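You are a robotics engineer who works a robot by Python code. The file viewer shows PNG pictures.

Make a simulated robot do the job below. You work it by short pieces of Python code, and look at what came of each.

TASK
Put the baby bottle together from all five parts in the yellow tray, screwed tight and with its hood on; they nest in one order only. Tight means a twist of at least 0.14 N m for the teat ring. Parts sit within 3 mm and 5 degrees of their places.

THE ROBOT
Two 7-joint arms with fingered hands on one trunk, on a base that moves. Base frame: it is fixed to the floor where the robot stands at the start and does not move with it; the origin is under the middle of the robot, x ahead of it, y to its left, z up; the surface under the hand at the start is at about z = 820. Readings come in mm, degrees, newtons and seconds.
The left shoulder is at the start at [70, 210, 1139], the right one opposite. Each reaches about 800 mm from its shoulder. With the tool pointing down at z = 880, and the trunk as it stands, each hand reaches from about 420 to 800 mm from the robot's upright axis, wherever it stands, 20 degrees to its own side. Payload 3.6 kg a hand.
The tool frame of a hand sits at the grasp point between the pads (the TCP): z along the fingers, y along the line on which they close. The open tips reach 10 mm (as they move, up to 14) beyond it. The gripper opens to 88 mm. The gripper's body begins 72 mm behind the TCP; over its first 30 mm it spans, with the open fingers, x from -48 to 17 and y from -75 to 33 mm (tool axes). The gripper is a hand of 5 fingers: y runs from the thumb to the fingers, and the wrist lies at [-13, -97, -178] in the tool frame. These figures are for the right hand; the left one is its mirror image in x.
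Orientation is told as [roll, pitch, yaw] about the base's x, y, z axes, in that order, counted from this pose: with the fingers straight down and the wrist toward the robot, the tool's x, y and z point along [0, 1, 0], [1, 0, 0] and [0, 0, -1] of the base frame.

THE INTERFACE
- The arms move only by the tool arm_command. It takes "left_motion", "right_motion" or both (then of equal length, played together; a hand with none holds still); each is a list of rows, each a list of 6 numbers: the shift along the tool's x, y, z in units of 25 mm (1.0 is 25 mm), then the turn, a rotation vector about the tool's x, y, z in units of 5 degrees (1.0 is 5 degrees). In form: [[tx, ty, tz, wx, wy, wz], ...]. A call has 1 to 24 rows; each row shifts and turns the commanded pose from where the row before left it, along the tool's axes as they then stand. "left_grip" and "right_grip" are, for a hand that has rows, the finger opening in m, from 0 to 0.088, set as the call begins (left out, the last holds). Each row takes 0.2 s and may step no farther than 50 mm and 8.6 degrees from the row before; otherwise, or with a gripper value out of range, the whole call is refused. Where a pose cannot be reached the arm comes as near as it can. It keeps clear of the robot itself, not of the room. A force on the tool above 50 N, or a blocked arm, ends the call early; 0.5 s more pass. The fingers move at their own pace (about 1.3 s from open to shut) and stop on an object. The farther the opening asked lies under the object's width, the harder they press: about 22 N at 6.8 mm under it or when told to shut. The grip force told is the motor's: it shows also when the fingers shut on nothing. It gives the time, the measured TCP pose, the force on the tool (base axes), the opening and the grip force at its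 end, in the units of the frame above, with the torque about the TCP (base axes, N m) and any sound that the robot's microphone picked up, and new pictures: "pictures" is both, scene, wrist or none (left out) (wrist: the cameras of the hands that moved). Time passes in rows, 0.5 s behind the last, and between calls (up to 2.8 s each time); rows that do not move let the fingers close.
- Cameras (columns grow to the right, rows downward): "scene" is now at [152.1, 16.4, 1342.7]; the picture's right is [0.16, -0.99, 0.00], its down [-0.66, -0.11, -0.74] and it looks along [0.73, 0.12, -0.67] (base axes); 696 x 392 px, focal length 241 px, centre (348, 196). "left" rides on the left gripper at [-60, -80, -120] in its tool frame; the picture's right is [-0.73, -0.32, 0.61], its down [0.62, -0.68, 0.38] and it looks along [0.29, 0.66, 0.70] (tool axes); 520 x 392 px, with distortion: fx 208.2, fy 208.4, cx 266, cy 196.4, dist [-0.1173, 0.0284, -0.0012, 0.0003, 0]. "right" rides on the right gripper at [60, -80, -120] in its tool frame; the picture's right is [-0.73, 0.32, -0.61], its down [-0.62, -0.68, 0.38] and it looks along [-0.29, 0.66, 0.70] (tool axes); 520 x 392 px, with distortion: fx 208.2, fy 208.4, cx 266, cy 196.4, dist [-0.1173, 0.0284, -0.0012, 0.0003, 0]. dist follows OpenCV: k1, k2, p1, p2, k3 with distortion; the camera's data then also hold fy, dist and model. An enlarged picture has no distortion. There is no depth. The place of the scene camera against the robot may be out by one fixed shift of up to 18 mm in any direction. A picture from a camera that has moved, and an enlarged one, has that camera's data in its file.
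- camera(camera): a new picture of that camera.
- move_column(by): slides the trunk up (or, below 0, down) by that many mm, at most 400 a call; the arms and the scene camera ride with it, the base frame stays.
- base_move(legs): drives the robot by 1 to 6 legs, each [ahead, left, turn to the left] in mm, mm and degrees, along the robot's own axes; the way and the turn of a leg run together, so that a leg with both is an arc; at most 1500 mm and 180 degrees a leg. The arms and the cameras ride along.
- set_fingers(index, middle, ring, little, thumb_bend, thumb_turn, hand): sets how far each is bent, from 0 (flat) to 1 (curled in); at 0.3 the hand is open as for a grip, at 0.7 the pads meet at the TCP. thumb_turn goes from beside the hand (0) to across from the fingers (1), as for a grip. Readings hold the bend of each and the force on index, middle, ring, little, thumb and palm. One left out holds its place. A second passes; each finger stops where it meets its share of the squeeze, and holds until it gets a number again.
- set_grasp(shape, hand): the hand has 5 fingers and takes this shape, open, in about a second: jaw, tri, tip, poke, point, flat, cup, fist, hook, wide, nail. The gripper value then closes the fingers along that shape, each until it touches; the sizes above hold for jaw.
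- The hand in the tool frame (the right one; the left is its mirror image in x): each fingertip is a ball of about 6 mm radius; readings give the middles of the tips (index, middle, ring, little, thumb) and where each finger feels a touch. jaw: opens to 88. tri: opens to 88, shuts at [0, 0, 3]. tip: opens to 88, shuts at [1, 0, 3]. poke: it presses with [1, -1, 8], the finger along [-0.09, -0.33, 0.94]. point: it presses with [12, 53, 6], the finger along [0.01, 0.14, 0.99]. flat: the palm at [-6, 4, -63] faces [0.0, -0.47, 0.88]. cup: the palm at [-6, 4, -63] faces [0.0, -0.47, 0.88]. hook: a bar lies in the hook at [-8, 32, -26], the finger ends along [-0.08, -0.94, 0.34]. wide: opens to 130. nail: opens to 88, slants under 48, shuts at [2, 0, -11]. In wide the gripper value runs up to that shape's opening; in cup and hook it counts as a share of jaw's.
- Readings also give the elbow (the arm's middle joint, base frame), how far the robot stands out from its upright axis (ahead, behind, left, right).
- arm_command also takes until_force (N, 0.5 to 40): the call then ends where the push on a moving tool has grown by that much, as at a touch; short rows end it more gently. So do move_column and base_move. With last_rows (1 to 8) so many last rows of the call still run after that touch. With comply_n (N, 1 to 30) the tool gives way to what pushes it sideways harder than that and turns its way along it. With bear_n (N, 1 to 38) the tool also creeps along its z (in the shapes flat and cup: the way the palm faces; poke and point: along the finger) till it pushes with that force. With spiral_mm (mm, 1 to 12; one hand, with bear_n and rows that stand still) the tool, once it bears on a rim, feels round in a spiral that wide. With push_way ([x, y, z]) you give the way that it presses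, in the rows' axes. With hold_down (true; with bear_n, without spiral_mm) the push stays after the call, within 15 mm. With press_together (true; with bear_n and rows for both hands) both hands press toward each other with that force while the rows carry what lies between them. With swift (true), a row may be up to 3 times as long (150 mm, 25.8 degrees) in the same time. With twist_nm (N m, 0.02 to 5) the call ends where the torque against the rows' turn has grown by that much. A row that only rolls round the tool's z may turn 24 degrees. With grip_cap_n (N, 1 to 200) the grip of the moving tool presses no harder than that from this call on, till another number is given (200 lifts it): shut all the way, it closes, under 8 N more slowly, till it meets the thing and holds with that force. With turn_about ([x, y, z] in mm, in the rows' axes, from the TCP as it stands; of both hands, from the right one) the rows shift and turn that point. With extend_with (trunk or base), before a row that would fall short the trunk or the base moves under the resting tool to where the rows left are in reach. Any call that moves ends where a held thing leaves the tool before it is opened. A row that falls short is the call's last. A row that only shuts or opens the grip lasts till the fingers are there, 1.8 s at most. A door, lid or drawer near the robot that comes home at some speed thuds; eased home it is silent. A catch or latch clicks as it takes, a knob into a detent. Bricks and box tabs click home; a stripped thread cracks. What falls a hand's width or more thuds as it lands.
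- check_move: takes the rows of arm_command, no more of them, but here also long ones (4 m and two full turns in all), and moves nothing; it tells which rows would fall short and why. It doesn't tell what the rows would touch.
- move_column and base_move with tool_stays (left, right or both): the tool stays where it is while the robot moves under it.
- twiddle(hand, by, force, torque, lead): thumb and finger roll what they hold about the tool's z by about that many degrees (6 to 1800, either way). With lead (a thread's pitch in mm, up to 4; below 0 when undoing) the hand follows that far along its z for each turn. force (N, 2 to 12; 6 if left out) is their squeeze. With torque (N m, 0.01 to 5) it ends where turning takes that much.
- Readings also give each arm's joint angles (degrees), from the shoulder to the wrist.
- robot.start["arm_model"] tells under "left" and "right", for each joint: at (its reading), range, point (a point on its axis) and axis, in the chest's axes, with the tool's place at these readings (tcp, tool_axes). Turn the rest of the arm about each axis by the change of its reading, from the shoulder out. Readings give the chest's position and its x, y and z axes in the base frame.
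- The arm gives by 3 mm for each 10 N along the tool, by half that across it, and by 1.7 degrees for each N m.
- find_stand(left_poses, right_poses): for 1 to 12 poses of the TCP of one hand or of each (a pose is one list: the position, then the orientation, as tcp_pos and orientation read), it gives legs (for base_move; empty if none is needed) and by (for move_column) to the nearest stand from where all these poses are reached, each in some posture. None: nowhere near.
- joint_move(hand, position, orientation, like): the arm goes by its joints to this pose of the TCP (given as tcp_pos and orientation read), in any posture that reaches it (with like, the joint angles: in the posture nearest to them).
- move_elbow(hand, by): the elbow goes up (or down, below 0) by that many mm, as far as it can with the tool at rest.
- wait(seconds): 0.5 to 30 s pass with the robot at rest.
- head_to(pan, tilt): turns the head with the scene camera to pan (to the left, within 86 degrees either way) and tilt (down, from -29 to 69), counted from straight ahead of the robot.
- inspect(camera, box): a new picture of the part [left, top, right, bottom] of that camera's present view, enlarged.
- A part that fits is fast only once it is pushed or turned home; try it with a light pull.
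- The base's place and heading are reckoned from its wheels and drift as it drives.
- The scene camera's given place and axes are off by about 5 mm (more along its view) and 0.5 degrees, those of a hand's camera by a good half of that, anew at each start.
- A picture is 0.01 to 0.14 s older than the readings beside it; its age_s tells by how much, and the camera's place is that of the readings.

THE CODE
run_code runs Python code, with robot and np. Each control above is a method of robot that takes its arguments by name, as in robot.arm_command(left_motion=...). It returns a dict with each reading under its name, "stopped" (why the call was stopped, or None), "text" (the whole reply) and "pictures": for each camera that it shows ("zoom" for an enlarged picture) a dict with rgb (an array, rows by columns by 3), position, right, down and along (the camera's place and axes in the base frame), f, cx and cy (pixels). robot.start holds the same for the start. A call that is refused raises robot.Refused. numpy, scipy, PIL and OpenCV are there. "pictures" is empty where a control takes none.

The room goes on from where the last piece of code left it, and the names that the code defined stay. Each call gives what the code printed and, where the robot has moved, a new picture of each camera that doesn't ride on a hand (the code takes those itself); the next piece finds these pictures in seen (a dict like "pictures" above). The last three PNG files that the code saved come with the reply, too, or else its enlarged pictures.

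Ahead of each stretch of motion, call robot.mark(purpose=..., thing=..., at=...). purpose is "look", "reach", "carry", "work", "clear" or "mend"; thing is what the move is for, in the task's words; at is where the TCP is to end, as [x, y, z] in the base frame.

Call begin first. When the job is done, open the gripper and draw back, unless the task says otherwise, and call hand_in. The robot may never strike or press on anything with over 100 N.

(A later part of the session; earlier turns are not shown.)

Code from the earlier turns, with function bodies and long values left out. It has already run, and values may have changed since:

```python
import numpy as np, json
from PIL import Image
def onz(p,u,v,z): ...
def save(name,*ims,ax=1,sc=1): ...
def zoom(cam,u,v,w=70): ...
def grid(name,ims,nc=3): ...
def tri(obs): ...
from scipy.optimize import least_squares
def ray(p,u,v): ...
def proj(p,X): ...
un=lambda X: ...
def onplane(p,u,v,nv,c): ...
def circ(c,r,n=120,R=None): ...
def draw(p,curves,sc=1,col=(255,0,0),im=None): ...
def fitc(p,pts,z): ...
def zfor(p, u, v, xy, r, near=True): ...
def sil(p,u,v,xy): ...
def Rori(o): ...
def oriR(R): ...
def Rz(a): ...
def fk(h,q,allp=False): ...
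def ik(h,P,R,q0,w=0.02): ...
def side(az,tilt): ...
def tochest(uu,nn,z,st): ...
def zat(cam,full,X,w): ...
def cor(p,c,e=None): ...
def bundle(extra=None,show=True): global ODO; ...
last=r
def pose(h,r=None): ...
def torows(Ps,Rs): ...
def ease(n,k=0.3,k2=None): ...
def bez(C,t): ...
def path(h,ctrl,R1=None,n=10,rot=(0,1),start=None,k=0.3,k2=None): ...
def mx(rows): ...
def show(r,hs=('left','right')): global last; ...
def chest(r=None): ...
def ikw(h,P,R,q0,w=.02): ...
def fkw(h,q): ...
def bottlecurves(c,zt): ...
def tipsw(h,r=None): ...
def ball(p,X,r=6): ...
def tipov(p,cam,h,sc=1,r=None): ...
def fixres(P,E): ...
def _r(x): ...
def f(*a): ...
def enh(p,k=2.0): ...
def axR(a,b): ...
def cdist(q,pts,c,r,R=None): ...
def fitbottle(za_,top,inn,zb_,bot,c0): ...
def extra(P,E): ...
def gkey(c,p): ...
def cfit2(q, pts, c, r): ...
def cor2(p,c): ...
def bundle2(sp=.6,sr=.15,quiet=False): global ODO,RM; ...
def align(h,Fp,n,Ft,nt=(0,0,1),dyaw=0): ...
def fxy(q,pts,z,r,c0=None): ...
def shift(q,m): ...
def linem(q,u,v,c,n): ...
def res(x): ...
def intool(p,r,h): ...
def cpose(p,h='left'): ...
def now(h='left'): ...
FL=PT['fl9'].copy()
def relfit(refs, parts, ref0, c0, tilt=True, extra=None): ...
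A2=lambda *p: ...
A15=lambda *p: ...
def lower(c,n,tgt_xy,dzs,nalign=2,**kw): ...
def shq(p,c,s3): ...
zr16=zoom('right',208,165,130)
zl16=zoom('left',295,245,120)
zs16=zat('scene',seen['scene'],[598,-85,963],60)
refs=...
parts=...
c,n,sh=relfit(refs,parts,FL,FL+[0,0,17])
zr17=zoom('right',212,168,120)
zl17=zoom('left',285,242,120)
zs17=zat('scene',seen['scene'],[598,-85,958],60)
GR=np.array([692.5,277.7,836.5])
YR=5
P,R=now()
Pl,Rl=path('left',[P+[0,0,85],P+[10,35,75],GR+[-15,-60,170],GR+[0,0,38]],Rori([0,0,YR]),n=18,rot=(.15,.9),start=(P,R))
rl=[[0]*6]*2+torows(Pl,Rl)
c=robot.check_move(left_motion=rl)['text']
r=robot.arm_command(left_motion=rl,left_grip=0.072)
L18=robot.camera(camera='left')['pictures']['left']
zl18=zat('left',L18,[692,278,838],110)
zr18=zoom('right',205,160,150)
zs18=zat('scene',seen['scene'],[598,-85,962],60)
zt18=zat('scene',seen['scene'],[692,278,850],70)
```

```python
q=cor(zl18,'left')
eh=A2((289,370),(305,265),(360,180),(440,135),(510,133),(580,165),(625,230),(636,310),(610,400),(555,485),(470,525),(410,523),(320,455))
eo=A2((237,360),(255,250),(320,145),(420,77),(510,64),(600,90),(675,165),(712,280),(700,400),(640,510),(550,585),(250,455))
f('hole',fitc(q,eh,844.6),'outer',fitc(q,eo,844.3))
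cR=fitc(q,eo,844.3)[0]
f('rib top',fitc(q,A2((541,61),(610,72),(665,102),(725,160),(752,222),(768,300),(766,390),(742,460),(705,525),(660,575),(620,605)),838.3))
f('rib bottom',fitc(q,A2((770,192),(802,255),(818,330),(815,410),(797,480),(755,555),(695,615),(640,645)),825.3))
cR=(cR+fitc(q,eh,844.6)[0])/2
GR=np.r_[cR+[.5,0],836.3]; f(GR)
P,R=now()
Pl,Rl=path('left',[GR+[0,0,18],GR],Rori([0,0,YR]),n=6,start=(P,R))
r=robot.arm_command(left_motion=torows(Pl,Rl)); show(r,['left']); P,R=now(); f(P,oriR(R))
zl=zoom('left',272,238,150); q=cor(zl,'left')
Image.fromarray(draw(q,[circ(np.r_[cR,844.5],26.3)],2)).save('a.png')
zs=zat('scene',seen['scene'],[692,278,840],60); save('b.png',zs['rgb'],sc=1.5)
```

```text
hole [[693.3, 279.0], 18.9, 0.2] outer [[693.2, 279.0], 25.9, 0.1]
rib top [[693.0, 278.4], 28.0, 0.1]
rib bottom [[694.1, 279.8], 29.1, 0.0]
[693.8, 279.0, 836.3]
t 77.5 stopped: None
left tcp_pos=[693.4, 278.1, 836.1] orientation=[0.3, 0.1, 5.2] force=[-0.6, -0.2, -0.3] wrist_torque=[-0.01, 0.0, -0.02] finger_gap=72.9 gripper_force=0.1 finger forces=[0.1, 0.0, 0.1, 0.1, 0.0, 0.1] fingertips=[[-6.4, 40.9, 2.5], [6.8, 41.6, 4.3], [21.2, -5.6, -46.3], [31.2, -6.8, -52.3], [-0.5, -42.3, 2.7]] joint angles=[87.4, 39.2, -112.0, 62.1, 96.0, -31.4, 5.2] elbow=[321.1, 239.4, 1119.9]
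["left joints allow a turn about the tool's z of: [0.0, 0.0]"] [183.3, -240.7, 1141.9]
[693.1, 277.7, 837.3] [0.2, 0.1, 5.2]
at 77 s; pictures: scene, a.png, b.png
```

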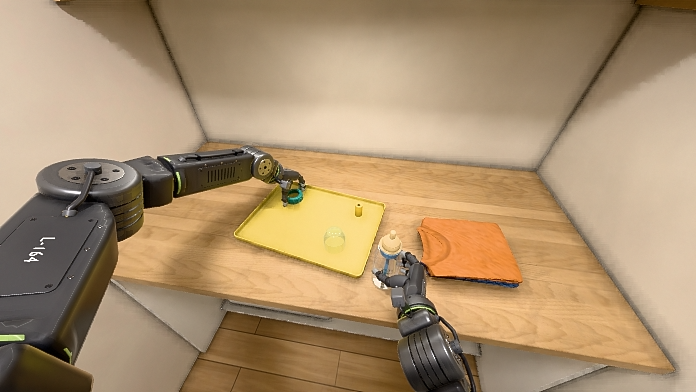

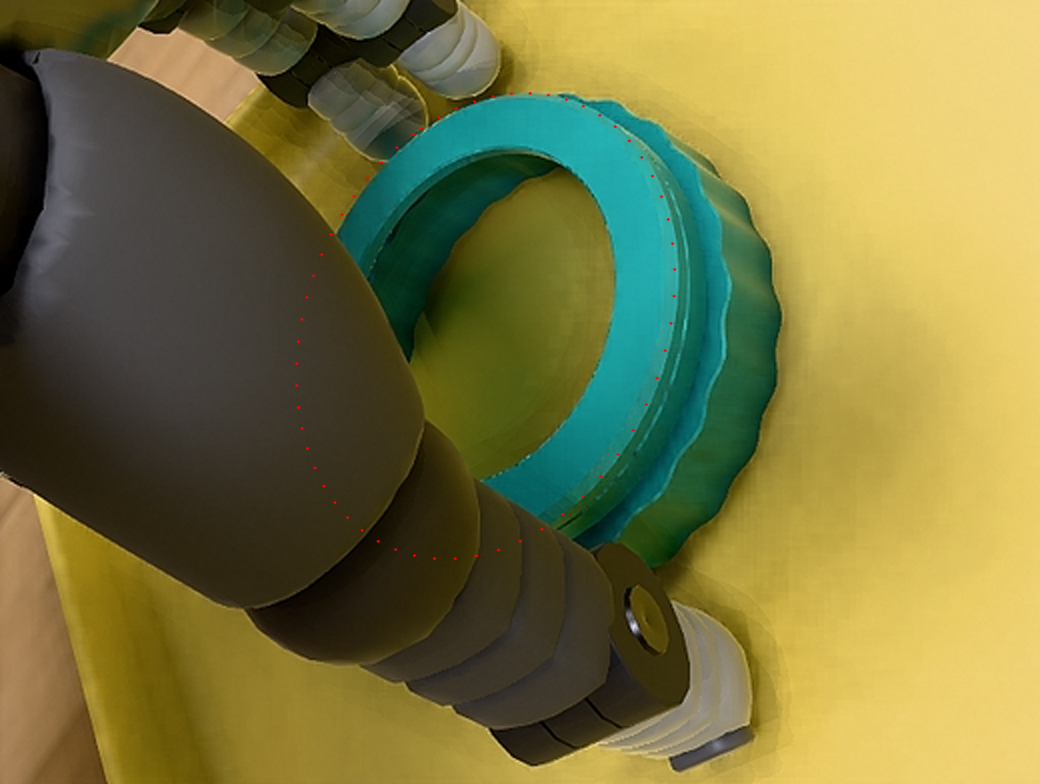

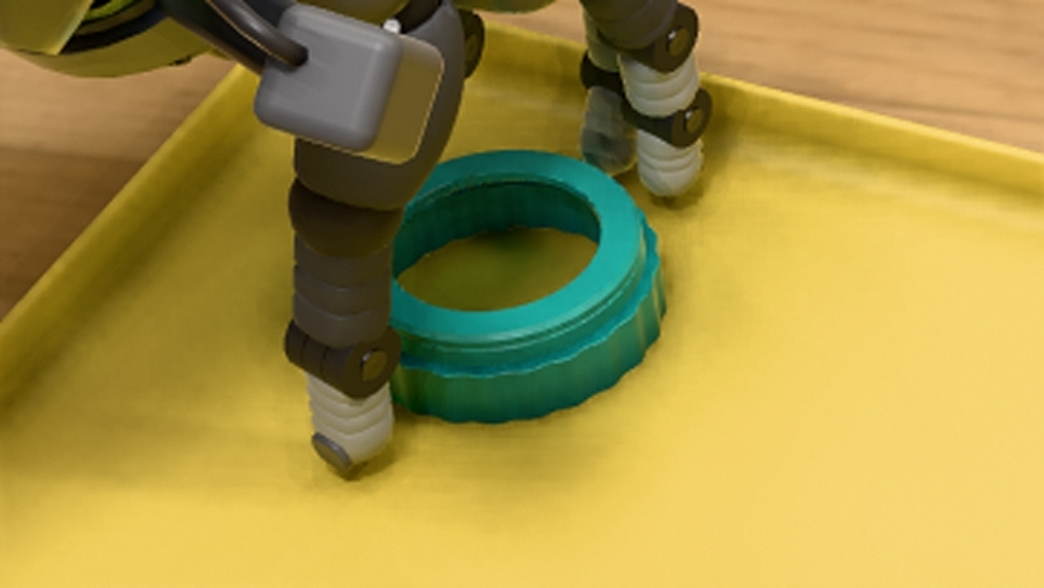

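```python
P,R=now(); d=R.T@np.array([.3,1.2,-1.2])/25
r=robot.arm_command(left_motion=[[*d,0,0,0]]+[[0]*6]*7,left_grip=0.0,grip_cap_n=14); show(r,['left']); print(r.get('left_touch')); P,R=now(); f(P)
zl=zoom('left',272,238,150); q=cor(zl,'left')
Image.fromarray(draw(q,[circ(np.r_[cR,844.5],26.3)],2)).save('a.png')
zs=zat('scene',seen['scene'],[692,278,840],60); save('b.png',zs['rgb'],sc=1.5)
```

```text
t 79.6 stopped: None
left tcp_pos=[693.4, 279.2, 835.5] orientation=[0.3, 0.1, 5.2] force=[0.8, 0.1, -0.3] wrist_torque=[0.0, -0.01, -0.01] finger_gap=50.3 gripper_force=14.1 finger forces=[7.3, 6.5, 0.0, 0.1, 13.8, 0.1] fingertips=[[-6.9, 30.4, 3.4], [6.1, 30.6, 3.0], [20.8, -5.6, -52.6], [29.5, -6.1, -56.6], [-0.1, -34.8, 3.3]] joint angles=[87.1, 39.0, -111.8, 61.5, 96.4, -31.4, 4.6] elbow=[324.8, 238.9, 1119.6]
["left joints allow a turn about the tool's z of: [0.0, 0.0]"] [183.3, -240.7, 1141.9]
[[-6.8, 26.3, 2.8], [5.2, 26.2, 2.9], None, None, [0.0, -29.8, 2.7]]
[694.3, 279.6, 835.5]
at 80 s; pictures: scene, a.png, b.png
```

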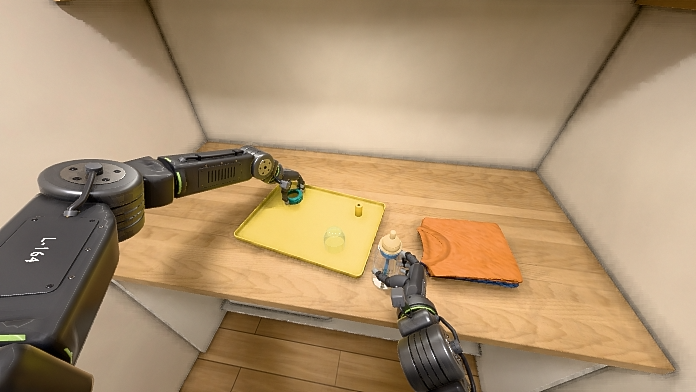

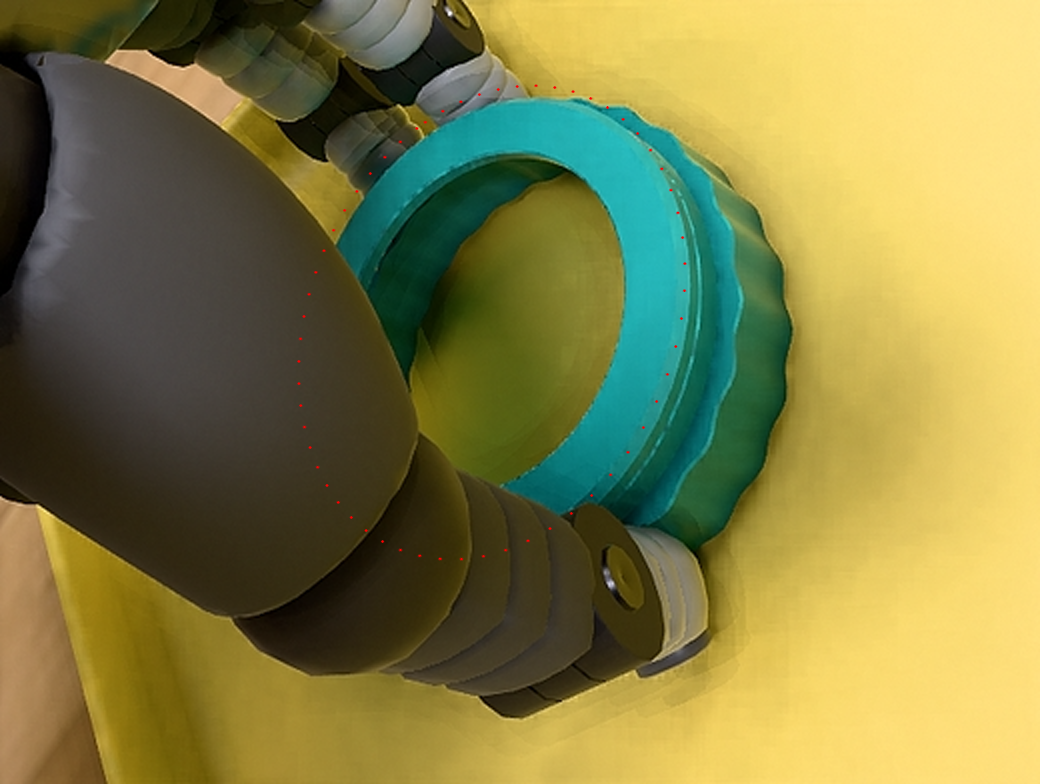

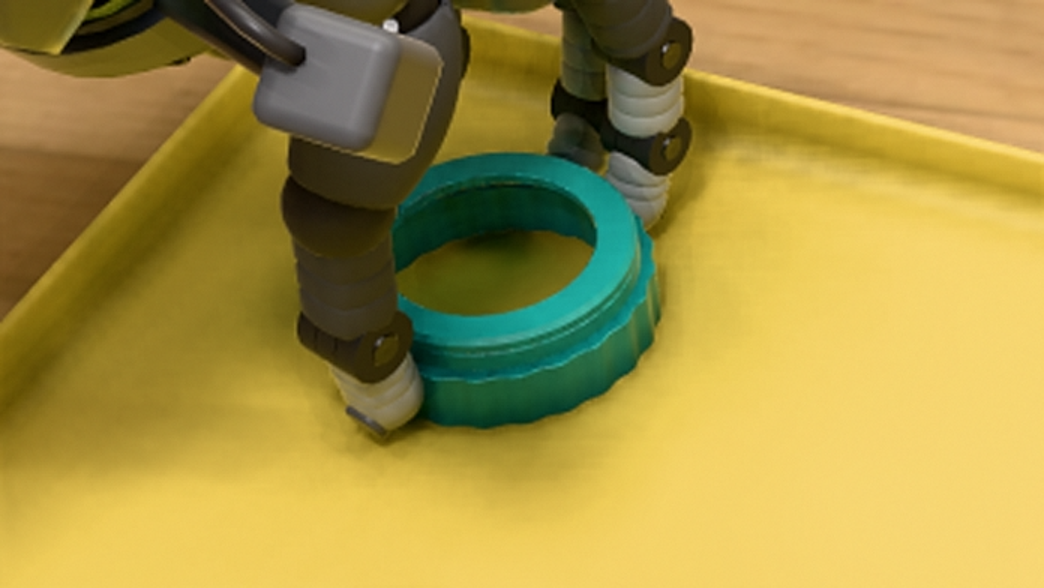

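```python
P,R=now()
for y0 in (40,25,10):
    Ps=[P,P+[0,0,150],np.r_[FL[:2],1020],np.r_[FL[:2],948]]; Rs=[R,R,Rori([0,0,y0]),Rori([0,0,y0])]
    for y in range(y0-10,-141,-10): Ps.append(Ps[-1]); Rs.append(Rori([0,0,y]))
    print(y0,robot.check_move(left_motion=torows(Ps,Rs))['text'][:900])
q0=np.array([109,29,-111,116,78,-41,36.])
for y in (40,25,10,-20,-50,-80,-100,-120):
    q,e,m=ikw('left',np.r_[FL[:2],948],Rori([0,0,y]),q0); f(y,q,e,m,fkw('left',q)[2][3])
```

```text
40 every row is in reach
left fingertips at the last pose, as now bent (base frame): [[570.0, -99.0, 945.0], [579.0, -109.0, 945.0], [615.0, -97.0, 1001.0], [621.0, -104.0, 1005.0], [623.0, -63.0, 945.0]]
25 every row is in reach
left fingertips at the last pose, as now bent (base frame): [[571.0, -101.0, 945.0], [581.0, -111.0, 945.0], [616.0, -95.0, 1001.0], [623.0, -101.0, 1005.0], [621.0, -60.0, 945.0]]
10 every row is in reach
left fingertips at the last pose, as now bent (base frame): [[570.0, -99.0, 945.0], [579.0, -109.0, 945.0], [615.0, -97.0, 1001.0], [621.0, -104.0, 1005.0], [623.0, -63.0, 945.0]]
40 [126.5, 0.2, -125.7, 114.4, 79.2, -66.2, 129.3] 0.0 14.8 [404.1, 61.1, 1311.0]
25 [122.4, 7.7, -122.9, 118.5, 68.6, -64.1, 118.1] 0.0 16.9 [398.3, 101.9, 1293.4]
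10 [116.2, 16.1, -118.4, 120.8, 60.9, -61.7, 102.3] 0.0 19.3 [389.0, 145.4, 1262.9]
-20 [100.0, 29.7, -103.7, 119.7, 61.9, -54.5, 58.0] 0.0 24.3 [362.5, 206.9, 1183.8]
-50 [90.4, 32.9, -93.5, 111.4, 85.4, -50.0, 6.2] 0.0 31.0 [352.7, 218.9, 1142.2]
-80 [95.2, 28.1, -99.6, 98.6, 118.4, -53.0, -43.8] 0.0 28.0 [371.4, 201.6, 1163.1]
-100 [93.6, 22.8, -98.0, 89.0, 127.5, -66.0, -67.3] 0.0 15.0 [391.5, 181.3, 1156.7]
-120 [98.5, 15.2, -105.7, 79.6, 138.6, -75.7, -90.4] 0.0 5.3 [414.0, 148.9, 1179.1]
at 80 s; pictures: scene
```

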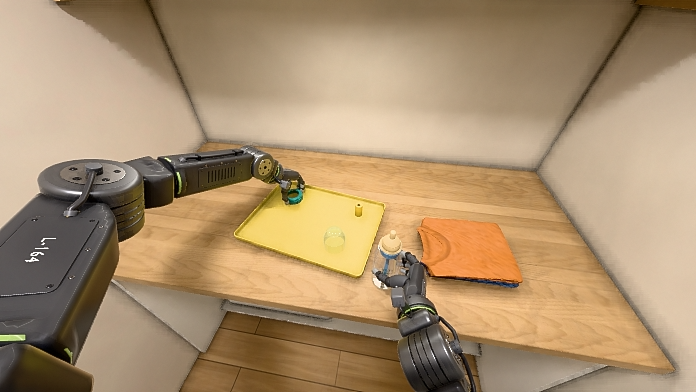

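```python
Y0=30
AX=np.array([597.2,-84.8])
P,R=now(); RT=Rori([0,0,Y0]); E=np.r_[AX,976]-RT@[-.5,-1.7,0]
robot.mark(purpose='carry',thing='teat ring',at=[E[0],E[1],952])
Pl,Rl=path('left',[P+[0,0,90],P+[-15,-60,220],E+[20,75,95],E+[0,0,100],E+[0,0,70],E],RT,n=22,rot=(.1,.8),start=(P,R))
rl=torows(Pl,Rl); print(mx(rl)); c=robot.check_move(left_motion=rl)['text']; print(c)
f([(np.linalg.norm(p[:2]-E[:2]),p[2]-10.5) for p in Pl])
```

```text
(np.float64(29.23011301753096), np.float64(1.9320419996037534))
every row is in reach
left fingertips at the last pose, as now bent (base frame): [[628.0, -75.0, 973.0], [621.0, -63.0, 973.0], [583.0, -69.0, 1029.0], [578.0, -61.0, 1033.0], [569.0, -101.0, 973.0]]
[[375.5, 825.0], [375.3, 833.2], [373.9, 847.6], [369.7, 867.2], [361.3, 890.2], [347.9, 914.2], [330.1, 937.1], [309.3, 957.6], [286.2, 975.5], [261.5, 991.1], [235.6, 1004.6], [208.7, 1016.1], [181.1, 1025.8], [153.0, 1033.7], [124.4, 1039.7], [95.4, 1043.5], [66.2, 1044.5], [37.5, 1040.9], [13.5, 1028.4], [2.5, 1007.1], [0.3, 987.4], [0.0, 973.3], [0.0, 965.5]]
at 80 s; pictures: scene
```

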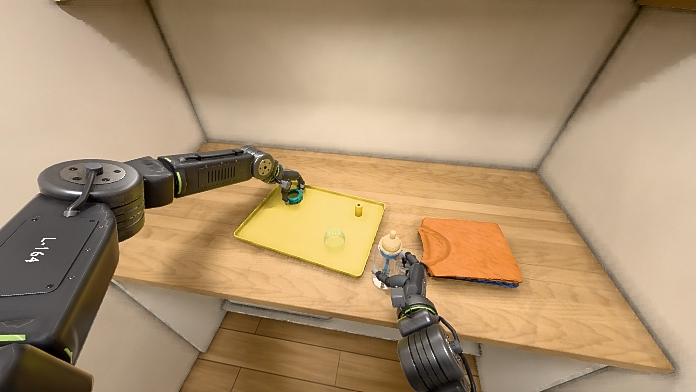

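```python
r=robot.arm_command(left_motion=rl); show(r); print(r.get('left_touch')); f(E,now()[0],oriR(now()[1]))
zr19=zoom('right',200,158,170); zl19=zoom('left',285,238,160); zs19=zat('scene',seen['scene'],[598,-85,963],70)
save('a.png',zr19['rgb'],sc=2); save('b.png',zl19['rgb'],sc=2); save('c.png',zs19['rgb'],sc=1.5)
```

```text
t 85.3 stopped: None
left tcp_pos=[599.0, -84.7, 975.8] orientation=[0.0, -0.1, 30.0] force=[-0.1, 0.2, 0.0] wrist_torque=[-0.03, 0.03, 0.0] finger_gap=49.7 gripper_force=13.2 finger forces=[7.2, 6.4, 0.0, 0.0, 13.6, 0.0] fingertips=[[-7.7, 29.5, 3.0], [6.1, 30.6, 3.0], [20.9, -4.3, -55.4], [30.0, -5.0, -59.0], [0.6, -32.6, 2.9]] joint angles=[126.3, 7.2, -120.6, 117.4, 75.6, -66.9, 118.4] elbow=[387.5, 93.5, 1314.6]
right tcp_pos=[598.7, -84.5, 889.2] orientation=[64.5, -0.7, -17.9] force=[-1.2, 0.8, 2.8] wrist_torque=[-0.03, 0.0, 0.02] finger_gap=45.4 gripper_force=22.3 finger forces=[11.0, 7.0, 3.1, 0.0, 20.8, 0.1] fingertips=[[5.0, 31.0, 3.2], [-9.0, 31.1, 3.0], [-22.5, 29.5, -0.2], [-35.6, 27.4, -9.9], [-0.3, -32.7, 2.4]] joint angles=[-7.1, 12.3, -37.0, 132.1, -31.2, -58.1, 107.7] elbow=[334.2, -454.3, 841.6]
["left joints allow a turn about the tool's z of: [60.0, -60.0]"] [182.2, -241.3, 1141.8]
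[[-7.1, 25.9, 2.6], [5.8, 26.8, 3.8], None, None, [0.2, -29.8, 3.0]]
[598.4, -83.5, 976.0] [601.4, -84.3, 977.1] [-0.0, -0.2, 29.9]
at 85 s; pictures: scene, a.png, b.png, c.png
```

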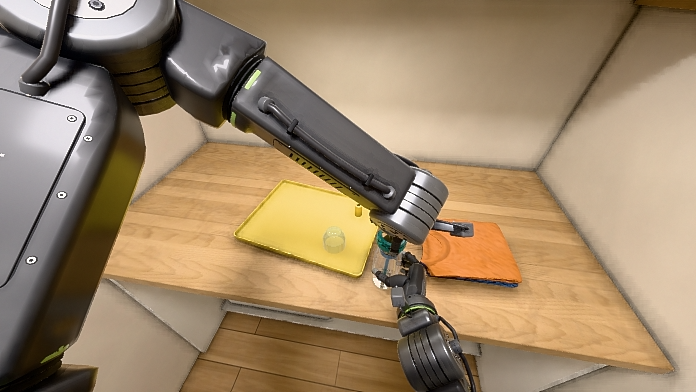

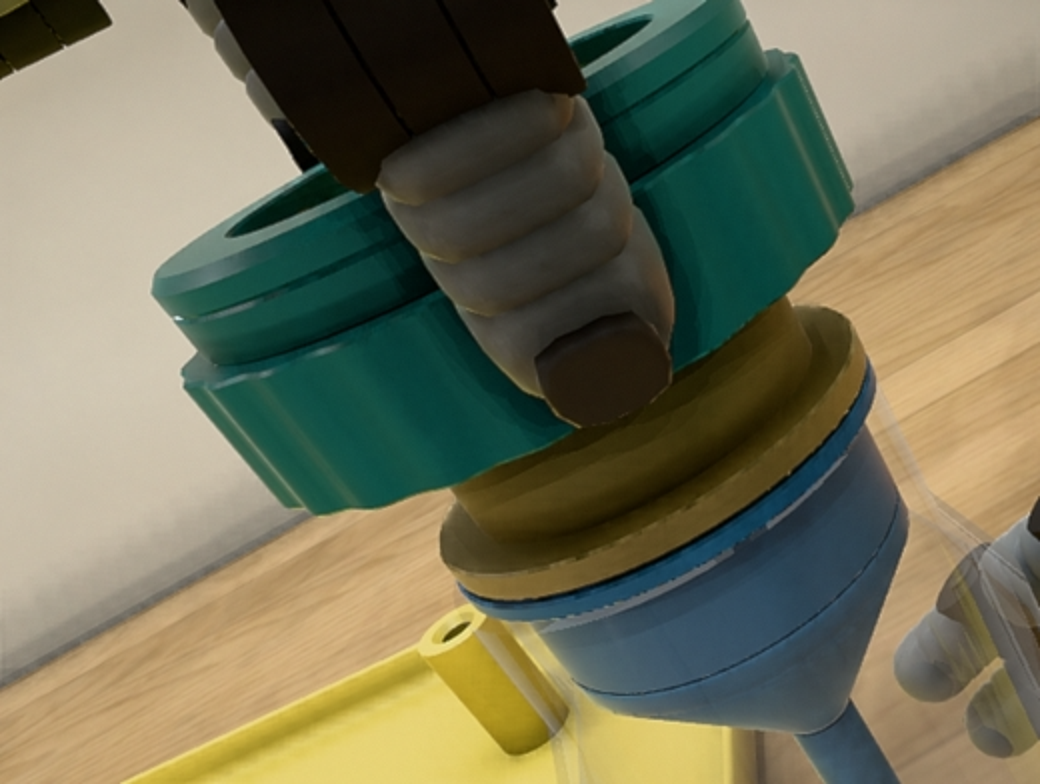

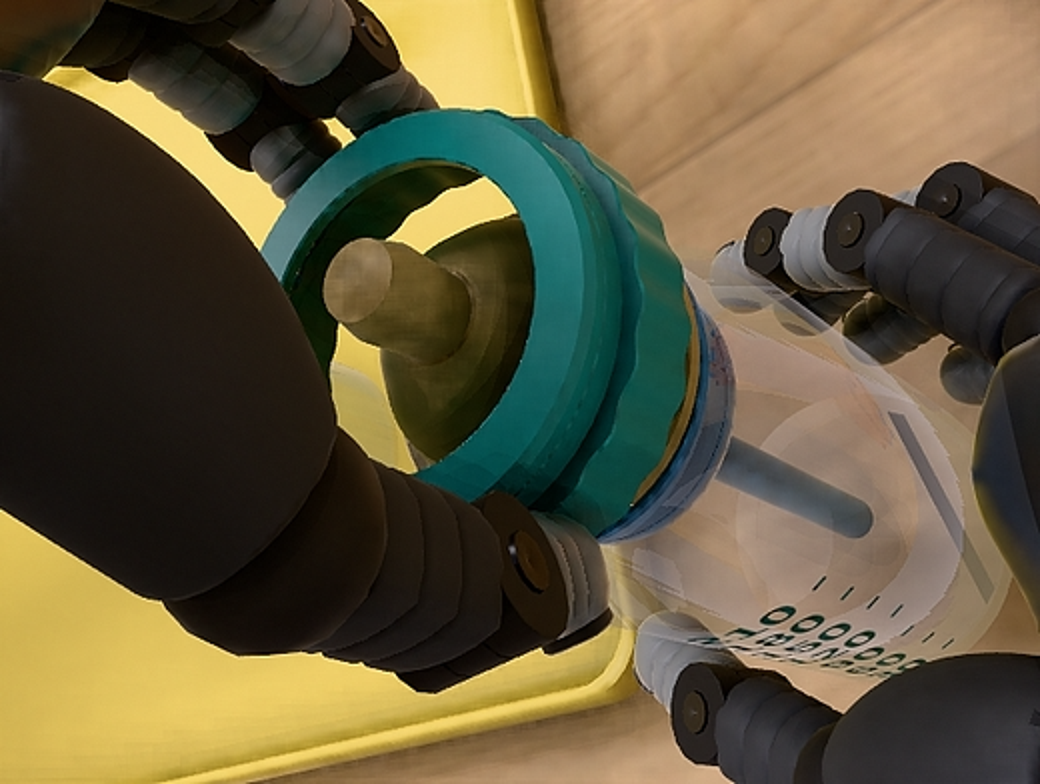

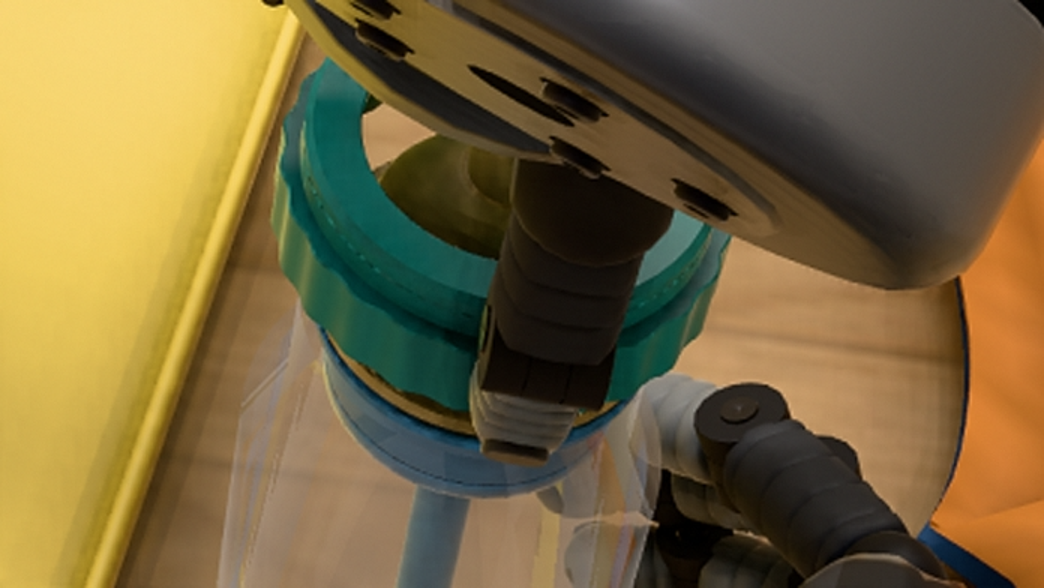

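```python
refs=dict(right=(zr19,[(A2((440,540),(455,568),(520,572),(600,549),(700,497),(790,425),(848,355),(848,320),(815,306)),22.6,3.0),(A2((465,588),(520,600),(600,580),(700,528),(790,457),(860,380)),22.6,.3)]),
 left=(zl19,[(A2((325,290),(358,239),(392,272),(355,321)),4.8,41.4),(A2((699,340),(690,420),(662,472),(637,505)),22.6,.8),(A2((455,275),(472,305),(465,345),(440,362)),6,26)]),
 scene=(zs19,[(A15((325,335),(370,390),(420,420),(470,434),(600,420)),22.6,.3)]))
parts=dict(right=[(A2((215,364),(280,353),(350,328),(435,290),(640,178),(720,120),(765,72)),26.3,-6.3),(A2((226,235),(270,200),(320,165),(270,226),(345,197),(590,62),(648,17),(590,32)),19,0),(A2((300,510),(350,510),(420,492),(500,464),(560,436),(690,365),(760,310),(830,245),(853,205)),28.3,-19.5)],
 left=[(A2((283,285),(310,235),(360,185),(420,162),(470,168),(515,205),(535,280),(522,355),(490,420),(445,460),(415,472)),18.9,0),(A2((262,250),(300,190),(360,135),(440,109),(510,125),(565,185),(588,280),(570,375),(530,450),(480,495)),25.9,-.3)],
 scene=[(A15((361,125),(385,195),(440,240),(497,258),(660,240),(676,212)),18.9,0)])
c,n,sh=relfit(refs,parts,FL,FL+[0,0,35])
P,R=now(); f('ring top in tool',R.T@(c-sh['left']-P),'axis',R.T@n*100)
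```

```text
part-ref [-1.8, -0.4, 34.5] tilt [-0.2, -0.8] shifts [-2.4, 0.7, -0.0, -5.6, 0.8, 0.1, 1.4, 3.7, -4.1] rms*10 4.9 max 1.8
ring top in tool [-0.5, -1.1, -8.0] axis [-1.2, -0.7, -100.0]
at 85 s; pictures: none, as the robot has not moved
```

```python
qr=cor(zr19,'right'); ql=cor(zl19,'left')
for pts,r_,dz in refs['right'][1]:
    s_=least_squares(lambda c:cdist(qr,pts,c,r_),FL+[0,0,dz]); f('R ref',r_,dz,s_.x,s_.fun)
for pts,r_,dz in parts['right']:
    s_=least_squares(lambda x:cdist(qr,pts,x[:3],r_,axR(*x[3:])),np.r_[FL+[0,0,35+dz],0,0],x_scale=[1,1,1,.01,.01]); f('R part',r_,dz,s_.x[:3],np.degrees(s_.x[3:]),s_.fun)
for pts,r_,dz in parts['left']:
    s_=least_squares(lambda x:cdist(ql,pts,x[:3],r_,axR(*x[3:])),np.r_[FL+[0,0,35+dz],0,0],x_scale=[1,1,1,.01,.01]); f('L part',r_,dz,s_.x[:3],np.degrees(s_.x[3:]),s_.fun)
for z in (985,986,987): f('L hole at',z,fitc(ql,parts['left'][0][0],z))
f('L teat tip',onz(ql,358/2,280/2,992.3),'nipple base',fxy(ql,refs['left'][1][2][0],977,6),'flange',fxy(ql,refs['left'][1][1][0],951.5,22.6))
q18=cor(zr18,'right'); e=A2((385,550),(400,580),(460,590),(550,568),(650,522),(750,452),(830,372),(860,312),(845,285),(800,273),(400,497))
s_=least_squares(lambda c:cdist(q18,e,c,22.6),FL); f('teat flange top',s_.x,s_.fun); T=s_.x
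f([sil(q18,u/2,v/2,T[:2]) for u,v in[(400,199),(525,127),(306,75),(365,410),(728,205)]])
qs=cor(zs18,'scene'); f('scene tip',onz(qs,353,43,992.3),fitc(qs,[(188,165),(215,235),(280,285),(350,298),(420,272),(457,205),(430,135),(215,115)],953.7))
f(oriR(now()[1]))
```

```text
R ref 22.6 3.0 [598.5, -85.4, 954.0] [-0.1, 0.0, 0.0, 0.1, 0.0, -0.3, 0.0, 0.1, -0.1]
R ref 22.6 0.3 [596.9, -85.9, 952.3] [-0.2, 0.3, 0.3, -0.1, -0.5, 0.2]
R part 26.3 -6.3 [596.4, -85.5, 978.8] [-0.7, -1.4] [-0.0, 0.0, 0.0, -0.0, 0.0, -0.0, 0.0]
R part 19 0 [595.7, -85.9, 985.4] [-0.4, -0.9] [0.0, -0.1, 0.2, -0.1, 0.1, -0.1, 0.0, -0.1]
R part 28.3 -19.5 [593.5, -87.0, 968.4] [-1.5, -2.0] [-0.0, 0.1, -0.1, 0.0, -0.1, 0.2, -0.1, 0.0, -0.0]
L part 18.9 0 [599.7, -86.9, 987.0] [0.8, -0.5] [0.1, -0.0, -0.0, -0.1, 0.0, 0.1, -0.1, -0.2, 0.2, 0.1, -0.2]
L part 25.9 -0.3 [602.8, -82.3, 980.6] [-1.6, -1.1] [0.1, -0.1, -0.0, 0.0, 0.1, -0.1, 0.0, -0.0, 0.2, -0.1]
L hole at 985 [[600.5, -85.3], 19.2, 0.2]
L hole at 986 [[600.1, -86.1], 19.0, 0.2]
L hole at 987 [[599.7, -86.9], 18.9, 0.2]
L teat tip [602.3, -85.4, 992.3] nipple base [[602.2, -84.8], [-0.0, -0.1, 0.3, -0.2]] flange [[602.1, -85.2], [0.0, 0.0, -0.2, 0.1]]
teat flange top [596.1, -85.6, 954.4] [-0.3, -0.1, 0.2, 0.2, 0.2, -0.1, -0.3, 0.0, -0.0, 0.2, 0.3]
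[[5.2, 977.3], [5.6, 977.5], [5.9, 987.2], [16.5, 965.7], [16.6, 965.6]]
scene tip [598.1, -85.4, 992.3] [[599.0, -84.9], 22.6, 0.3]
[-0.0, -0.2, 29.9]
at 85 s; pictures: none, as the robot has not moved
```

```python
c=FL+[-1.8,-.4,34.7]; n=axR(*np.radians([-.3,-.9]))[:,2]
r=lower(c,n,FL[:2],[1.5,4.5,8.5,12.5,16,18.5,20.5,22,23.5,25,26.5,28,29.5,31],nalign=3,until_force=3.5)
zr20=zoom('right',212,170,150); zl20=zoom('left',275,236,160); zs20=zat('scene',seen['scene'],[598,-85,955],70)
save('a.png',zr20['rgb'],sc=2); save('b.png',zl20['rgb'],sc=2); save('c.png',zs20['rgb'],sc=1.5)
```

```text
t 87.7 stopped: stopped in row 10 (left hand): the force on the tool changed by as much as was asked; the commanded pose now lies on the row's line, as far along as the tool got
left tcp_pos=[600.5, -84.6, 956.0] orientation=[-0.5, 0.3, 30.0] force=[-1.4, 0.6, 1.0] wrist_torque=[0.02, -0.01, 0.02] finger_gap=49.7 gripper_force=14.1 finger forces=[7.1, 6.5, 0.0, 0.0, 13.3, 0.0] fingertips=[[-7.1, 28.9, 2.8], [6.7, 29.7, 4.2], [20.9, -4.3, -55.4], [30.0, -5.0, -59.0], [0.6, -33.5, 3.2]] joint angles=[124.2, 6.1, -122.6, 117.1, 72.9, -65.4, 120.9] elbow=[399.2, 93.9, 1300.9]
right tcp_pos=[598.9, -84.8, 889.3] orientation=[64.5, -0.7, -18.0] force=[0.9, -1.0, 2.5] wrist_torque=[-0.04, -0.01, -0.04] finger_gap=45.3 gripper_force=22.0 finger forces=[11.1, 7.0, 3.1, 0.0, 20.1, 0.0] fingertips=[[5.0, 31.0, 3.2], [-9.3, 31.7, 3.2], [-22.5, 29.5, -0.2], [-35.6, 27.4, -9.9], [-0.3, -32.7, 2.4]] joint angles=[-7.0, 12.3, -36.9, 132.2, -31.1, -58.3, 107.6] elbow=[334.2, -454.3, 841.6]
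["left joints allow a turn about the tool's z of: [60.0, -70.0]", "stopped in row 10 (left hand): the force on the tool changed by as much as was asked; the commanded pose now lies on the row's line, as far along as the tool got"] [183.5, -241.9, 1142.6]
from [601.4, -84.3, 977.1] to [601.9, -84.5, 955.5] [-0.5, 0.4, 30.0] sank 21.6
at 88 s; pictures: scene, a.png, b.png, c.png
```

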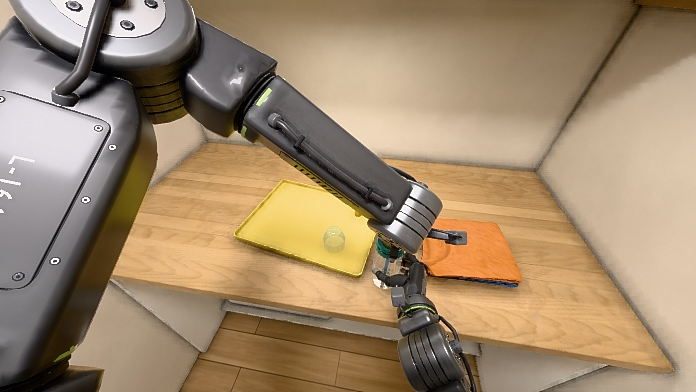

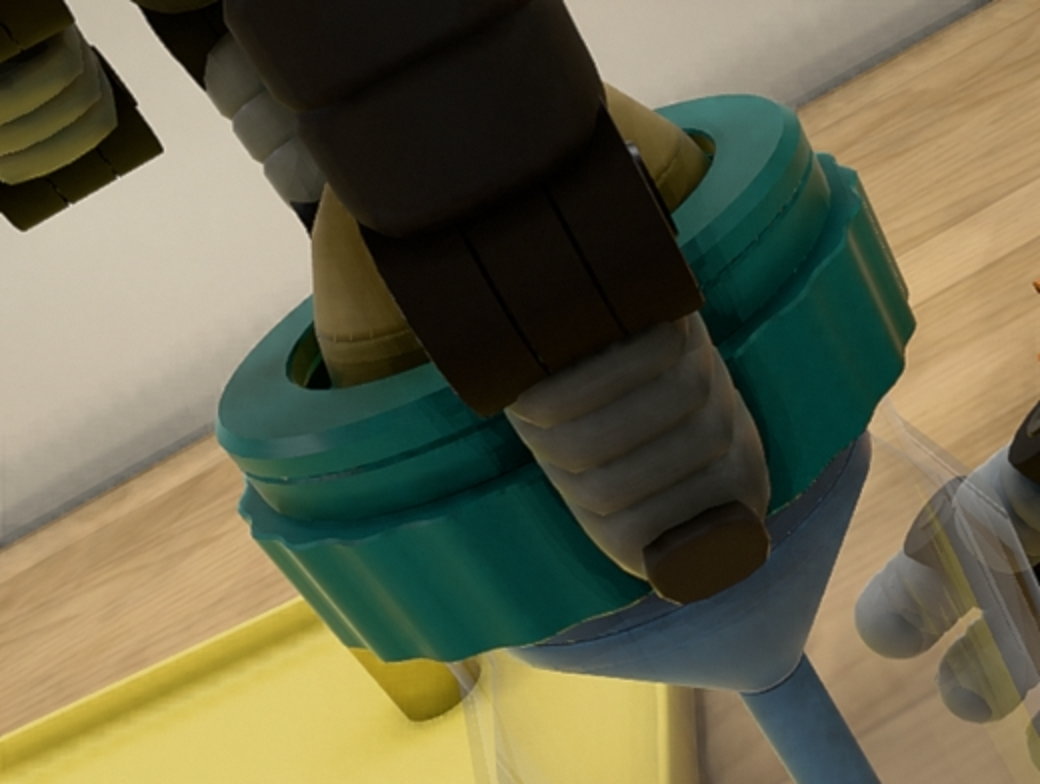

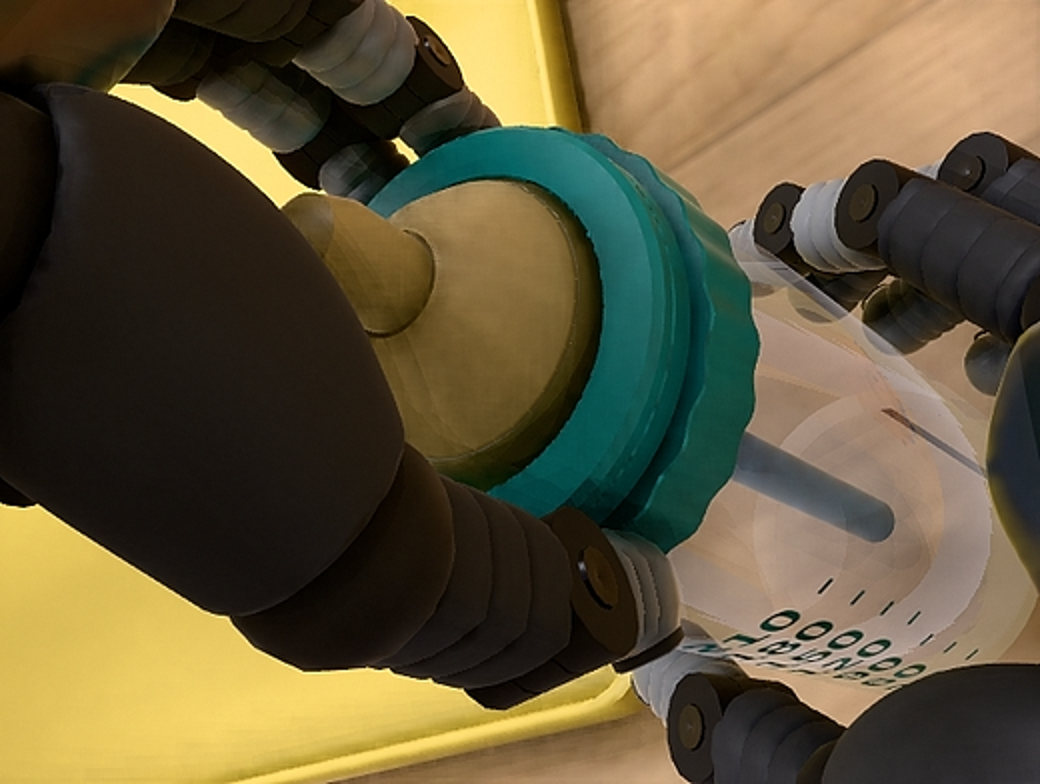

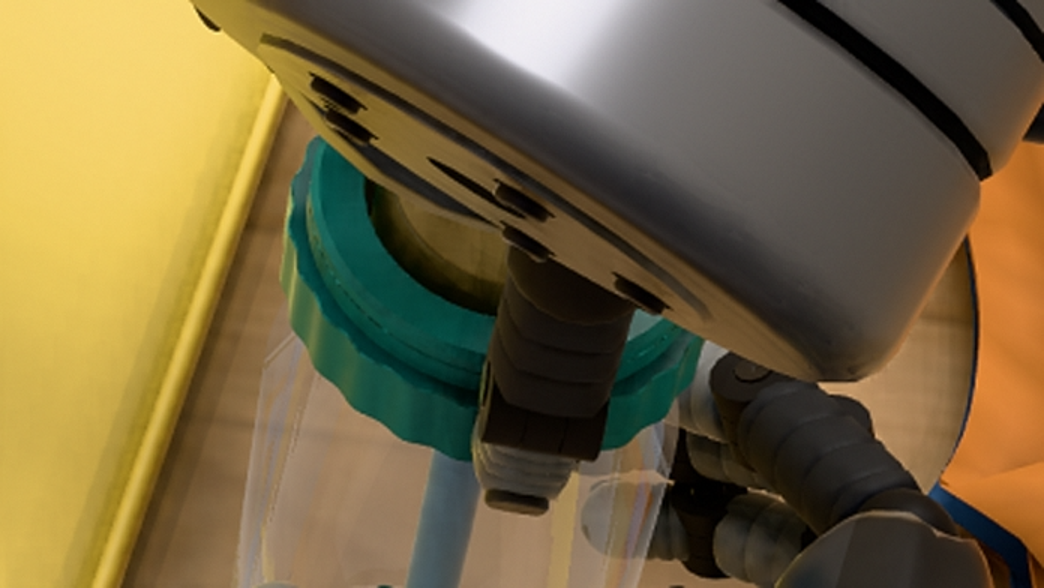

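```python
def ringfit(p,hole,step=None,z0=962):
    q=cor(p,'right')
    def res(x):
        R=axR(*x[3:]); o=[cdist(q,hole,x[:3],19,R)]
        if step is not None: o.append(cdist(q,step,x[:3]-6.5*R[:,2],26.3,R))
        return np.concatenate(o)
    s_=least_squares(res,np.r_[AX,z0,0,0],x_scale=[1,1,1,.01,.01]); f('ring top',s_.x[:3],'tilt',np.degrees(s_.x[3:]),s_.fun); return s_.x
x=ringfit(zr20,A2((287,370),(300,386),(330,390),(380,381),(430,364),(675,210),(703,175),(715,150),(700,129),(315,320)),A2((247,480),(280,512),(340,520),(420,503),(520,462),(725,335),(790,270),(830,205)))
q=cor(zr20,'right'); f('teat line',zfor(q,350/2,341/2,x[:2],16.7),zfor(q,670/2,172/2,x[:2],16.7),sil(q,314/2,335/2,x[:2]),sil(q,700/2,148/2,x[:2]),'cone tip',sil(q,773/2,682/2,x[:2]))
ql=cor(zl20,'left'); P,R=now()
h=A2((470,178),(530,182),(580,220),(602,290),(592,370),(555,440),(500,485))
s_=least_squares(lambda c:cfit2(ql,h,np.r_[c,P[2]+8],19),AX); f('ring in tool',R.T@(np.r_[s_.x,P[2]+8]-P),s_.fun)
```

```text
ring top [596.1, -86.2, 964.4] tilt [0.3, -0.4] [-0.1, 0.0, 0.2, 0.3, 0.3, 0.1, 0.0, 0.2, 0.2, -0.2, 0.6, -0.3, -0.1, -0.0, -0.1, -0.1, -0.3, -0.1]
teat line 966.7 965.3 [15.6, 966.1] [18.0, 964.1] cone tip [0.0, 914.3]
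ring in tool [-0.5, -1.6, -8.0] [0.3, -0.0, 0.0, -0.1, -0.1, 0.2, 0.2]
at 88 s; pictures: none, as the robot has not moved
```

```python
CT=np.array([-.5,-1.6,0])
def turnrows(dyaw,dz,step=8.4,P=None,R=None,ct=None,endslow=True):
    if P is None: P,R=now()
    C=P+R@(CT if ct is None else ct); n=int(np.ceil(abs(dyaw)/step))
    w=np.ones(n+2 if endslow else n)
    if endslow: w[[0,-1]]=.4; w[[1,-2]]=.8
    a=np.r_[0,np.cumsum(w)]/w.sum()
    return torows([C+Rz(dyaw*t)@(P-C)+[0,0,dz*t] for t in a],[Rz(dyaw*t)@R for t in a])
robot.mark(purpose='work',thing='teat ring',at=[598,-85,949])
rl=turnrows(-150,-.5); print(len(rl),mx(rl),robot.check_move(left_motion=rl)['text'][:100])
r=robot.arm_command(left_motion=rl,bear_n=4,twist_nm=0.2); show(r); f(now()[0],oriR(now()[1])); print(r.get('left_touch'))
zr21=zoom('right',212,170,150); zl21=zoom('left',275,236,160); zs21=zat('scene',seen['scene'],[598,-85,955],70)
save('a.png',zr21['rgb'],sc=2); save('b.png',zl21['rgb'],sc=2); save('c.png',zs21['rgb'],sc=1.5)
```

```text
20 (np.float64(0.23984172515751856), np.float64(8.152173913043505)) every row is in reach
left fingertips at the last pose, as now bent (base frame): [[579.0, -109.0, 9
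t 92.3 stopped: None
left tcp_pos=[599.8, -85.5, 953.0] orientation=[-0.4, -0.1, -119.6] force=[-2.3, -0.7, 4.6] wrist_torque=[-0.02, 0.02, 0.05] finger_gap=50.1 gripper_force=14.2 finger forces=[7.9, 6.7, 0.1, 0.0, 12.8, 0.0] fingertips=[[-7.3, 30.3, 2.9], [6.7, 29.7, 4.2], [20.9, -4.3, -55.4], [30.0, -5.0, -59.0], [-0.1, -33.2, 3.2]] joint angles=[92.1, 16.0, -94.8, 79.5, 129.5, -81.3, -84.2] elbow=[415.5, 152.7, 1149.2]
right tcp_pos=[599.7, -85.1, 889.8] orientation=[64.4, -0.7, -18.0] force=[2.3, -0.5, -0.5] wrist_torque=[0.01, 0.06, -0.03] finger_gap=45.0 gripper_force=22.3 finger forces=[11.3, 8.1, 3.8, 0.1, 20.4, 0.0] fingertips=[[5.1, 29.1, 4.8], [-9.3, 31.7, 3.2], [-24.4, 29.9, -0.3], [-35.6, 27.4, -9.9], [0.1, -31.0, 1.6]] joint angles=[-6.9, 12.2, -36.9, 132.2, -31.0, -58.4, 107.6] elbow=[340.9, -455.6, 838.7]
["left joints allow a turn about the tool's z of: [20.0, -70.0]"] [183.7, -241.6, 1142.6]
[598.2, -83.4, 953.7] [-0.3, 0.2, -119.8]
[[-7.2, 27.1, 2.6], [6.3, 27.3, 4.0], None, None, [0.1, -29.0, 2.7]]
at 92 s; pictures: scene, a.png, b.png, c.png
```

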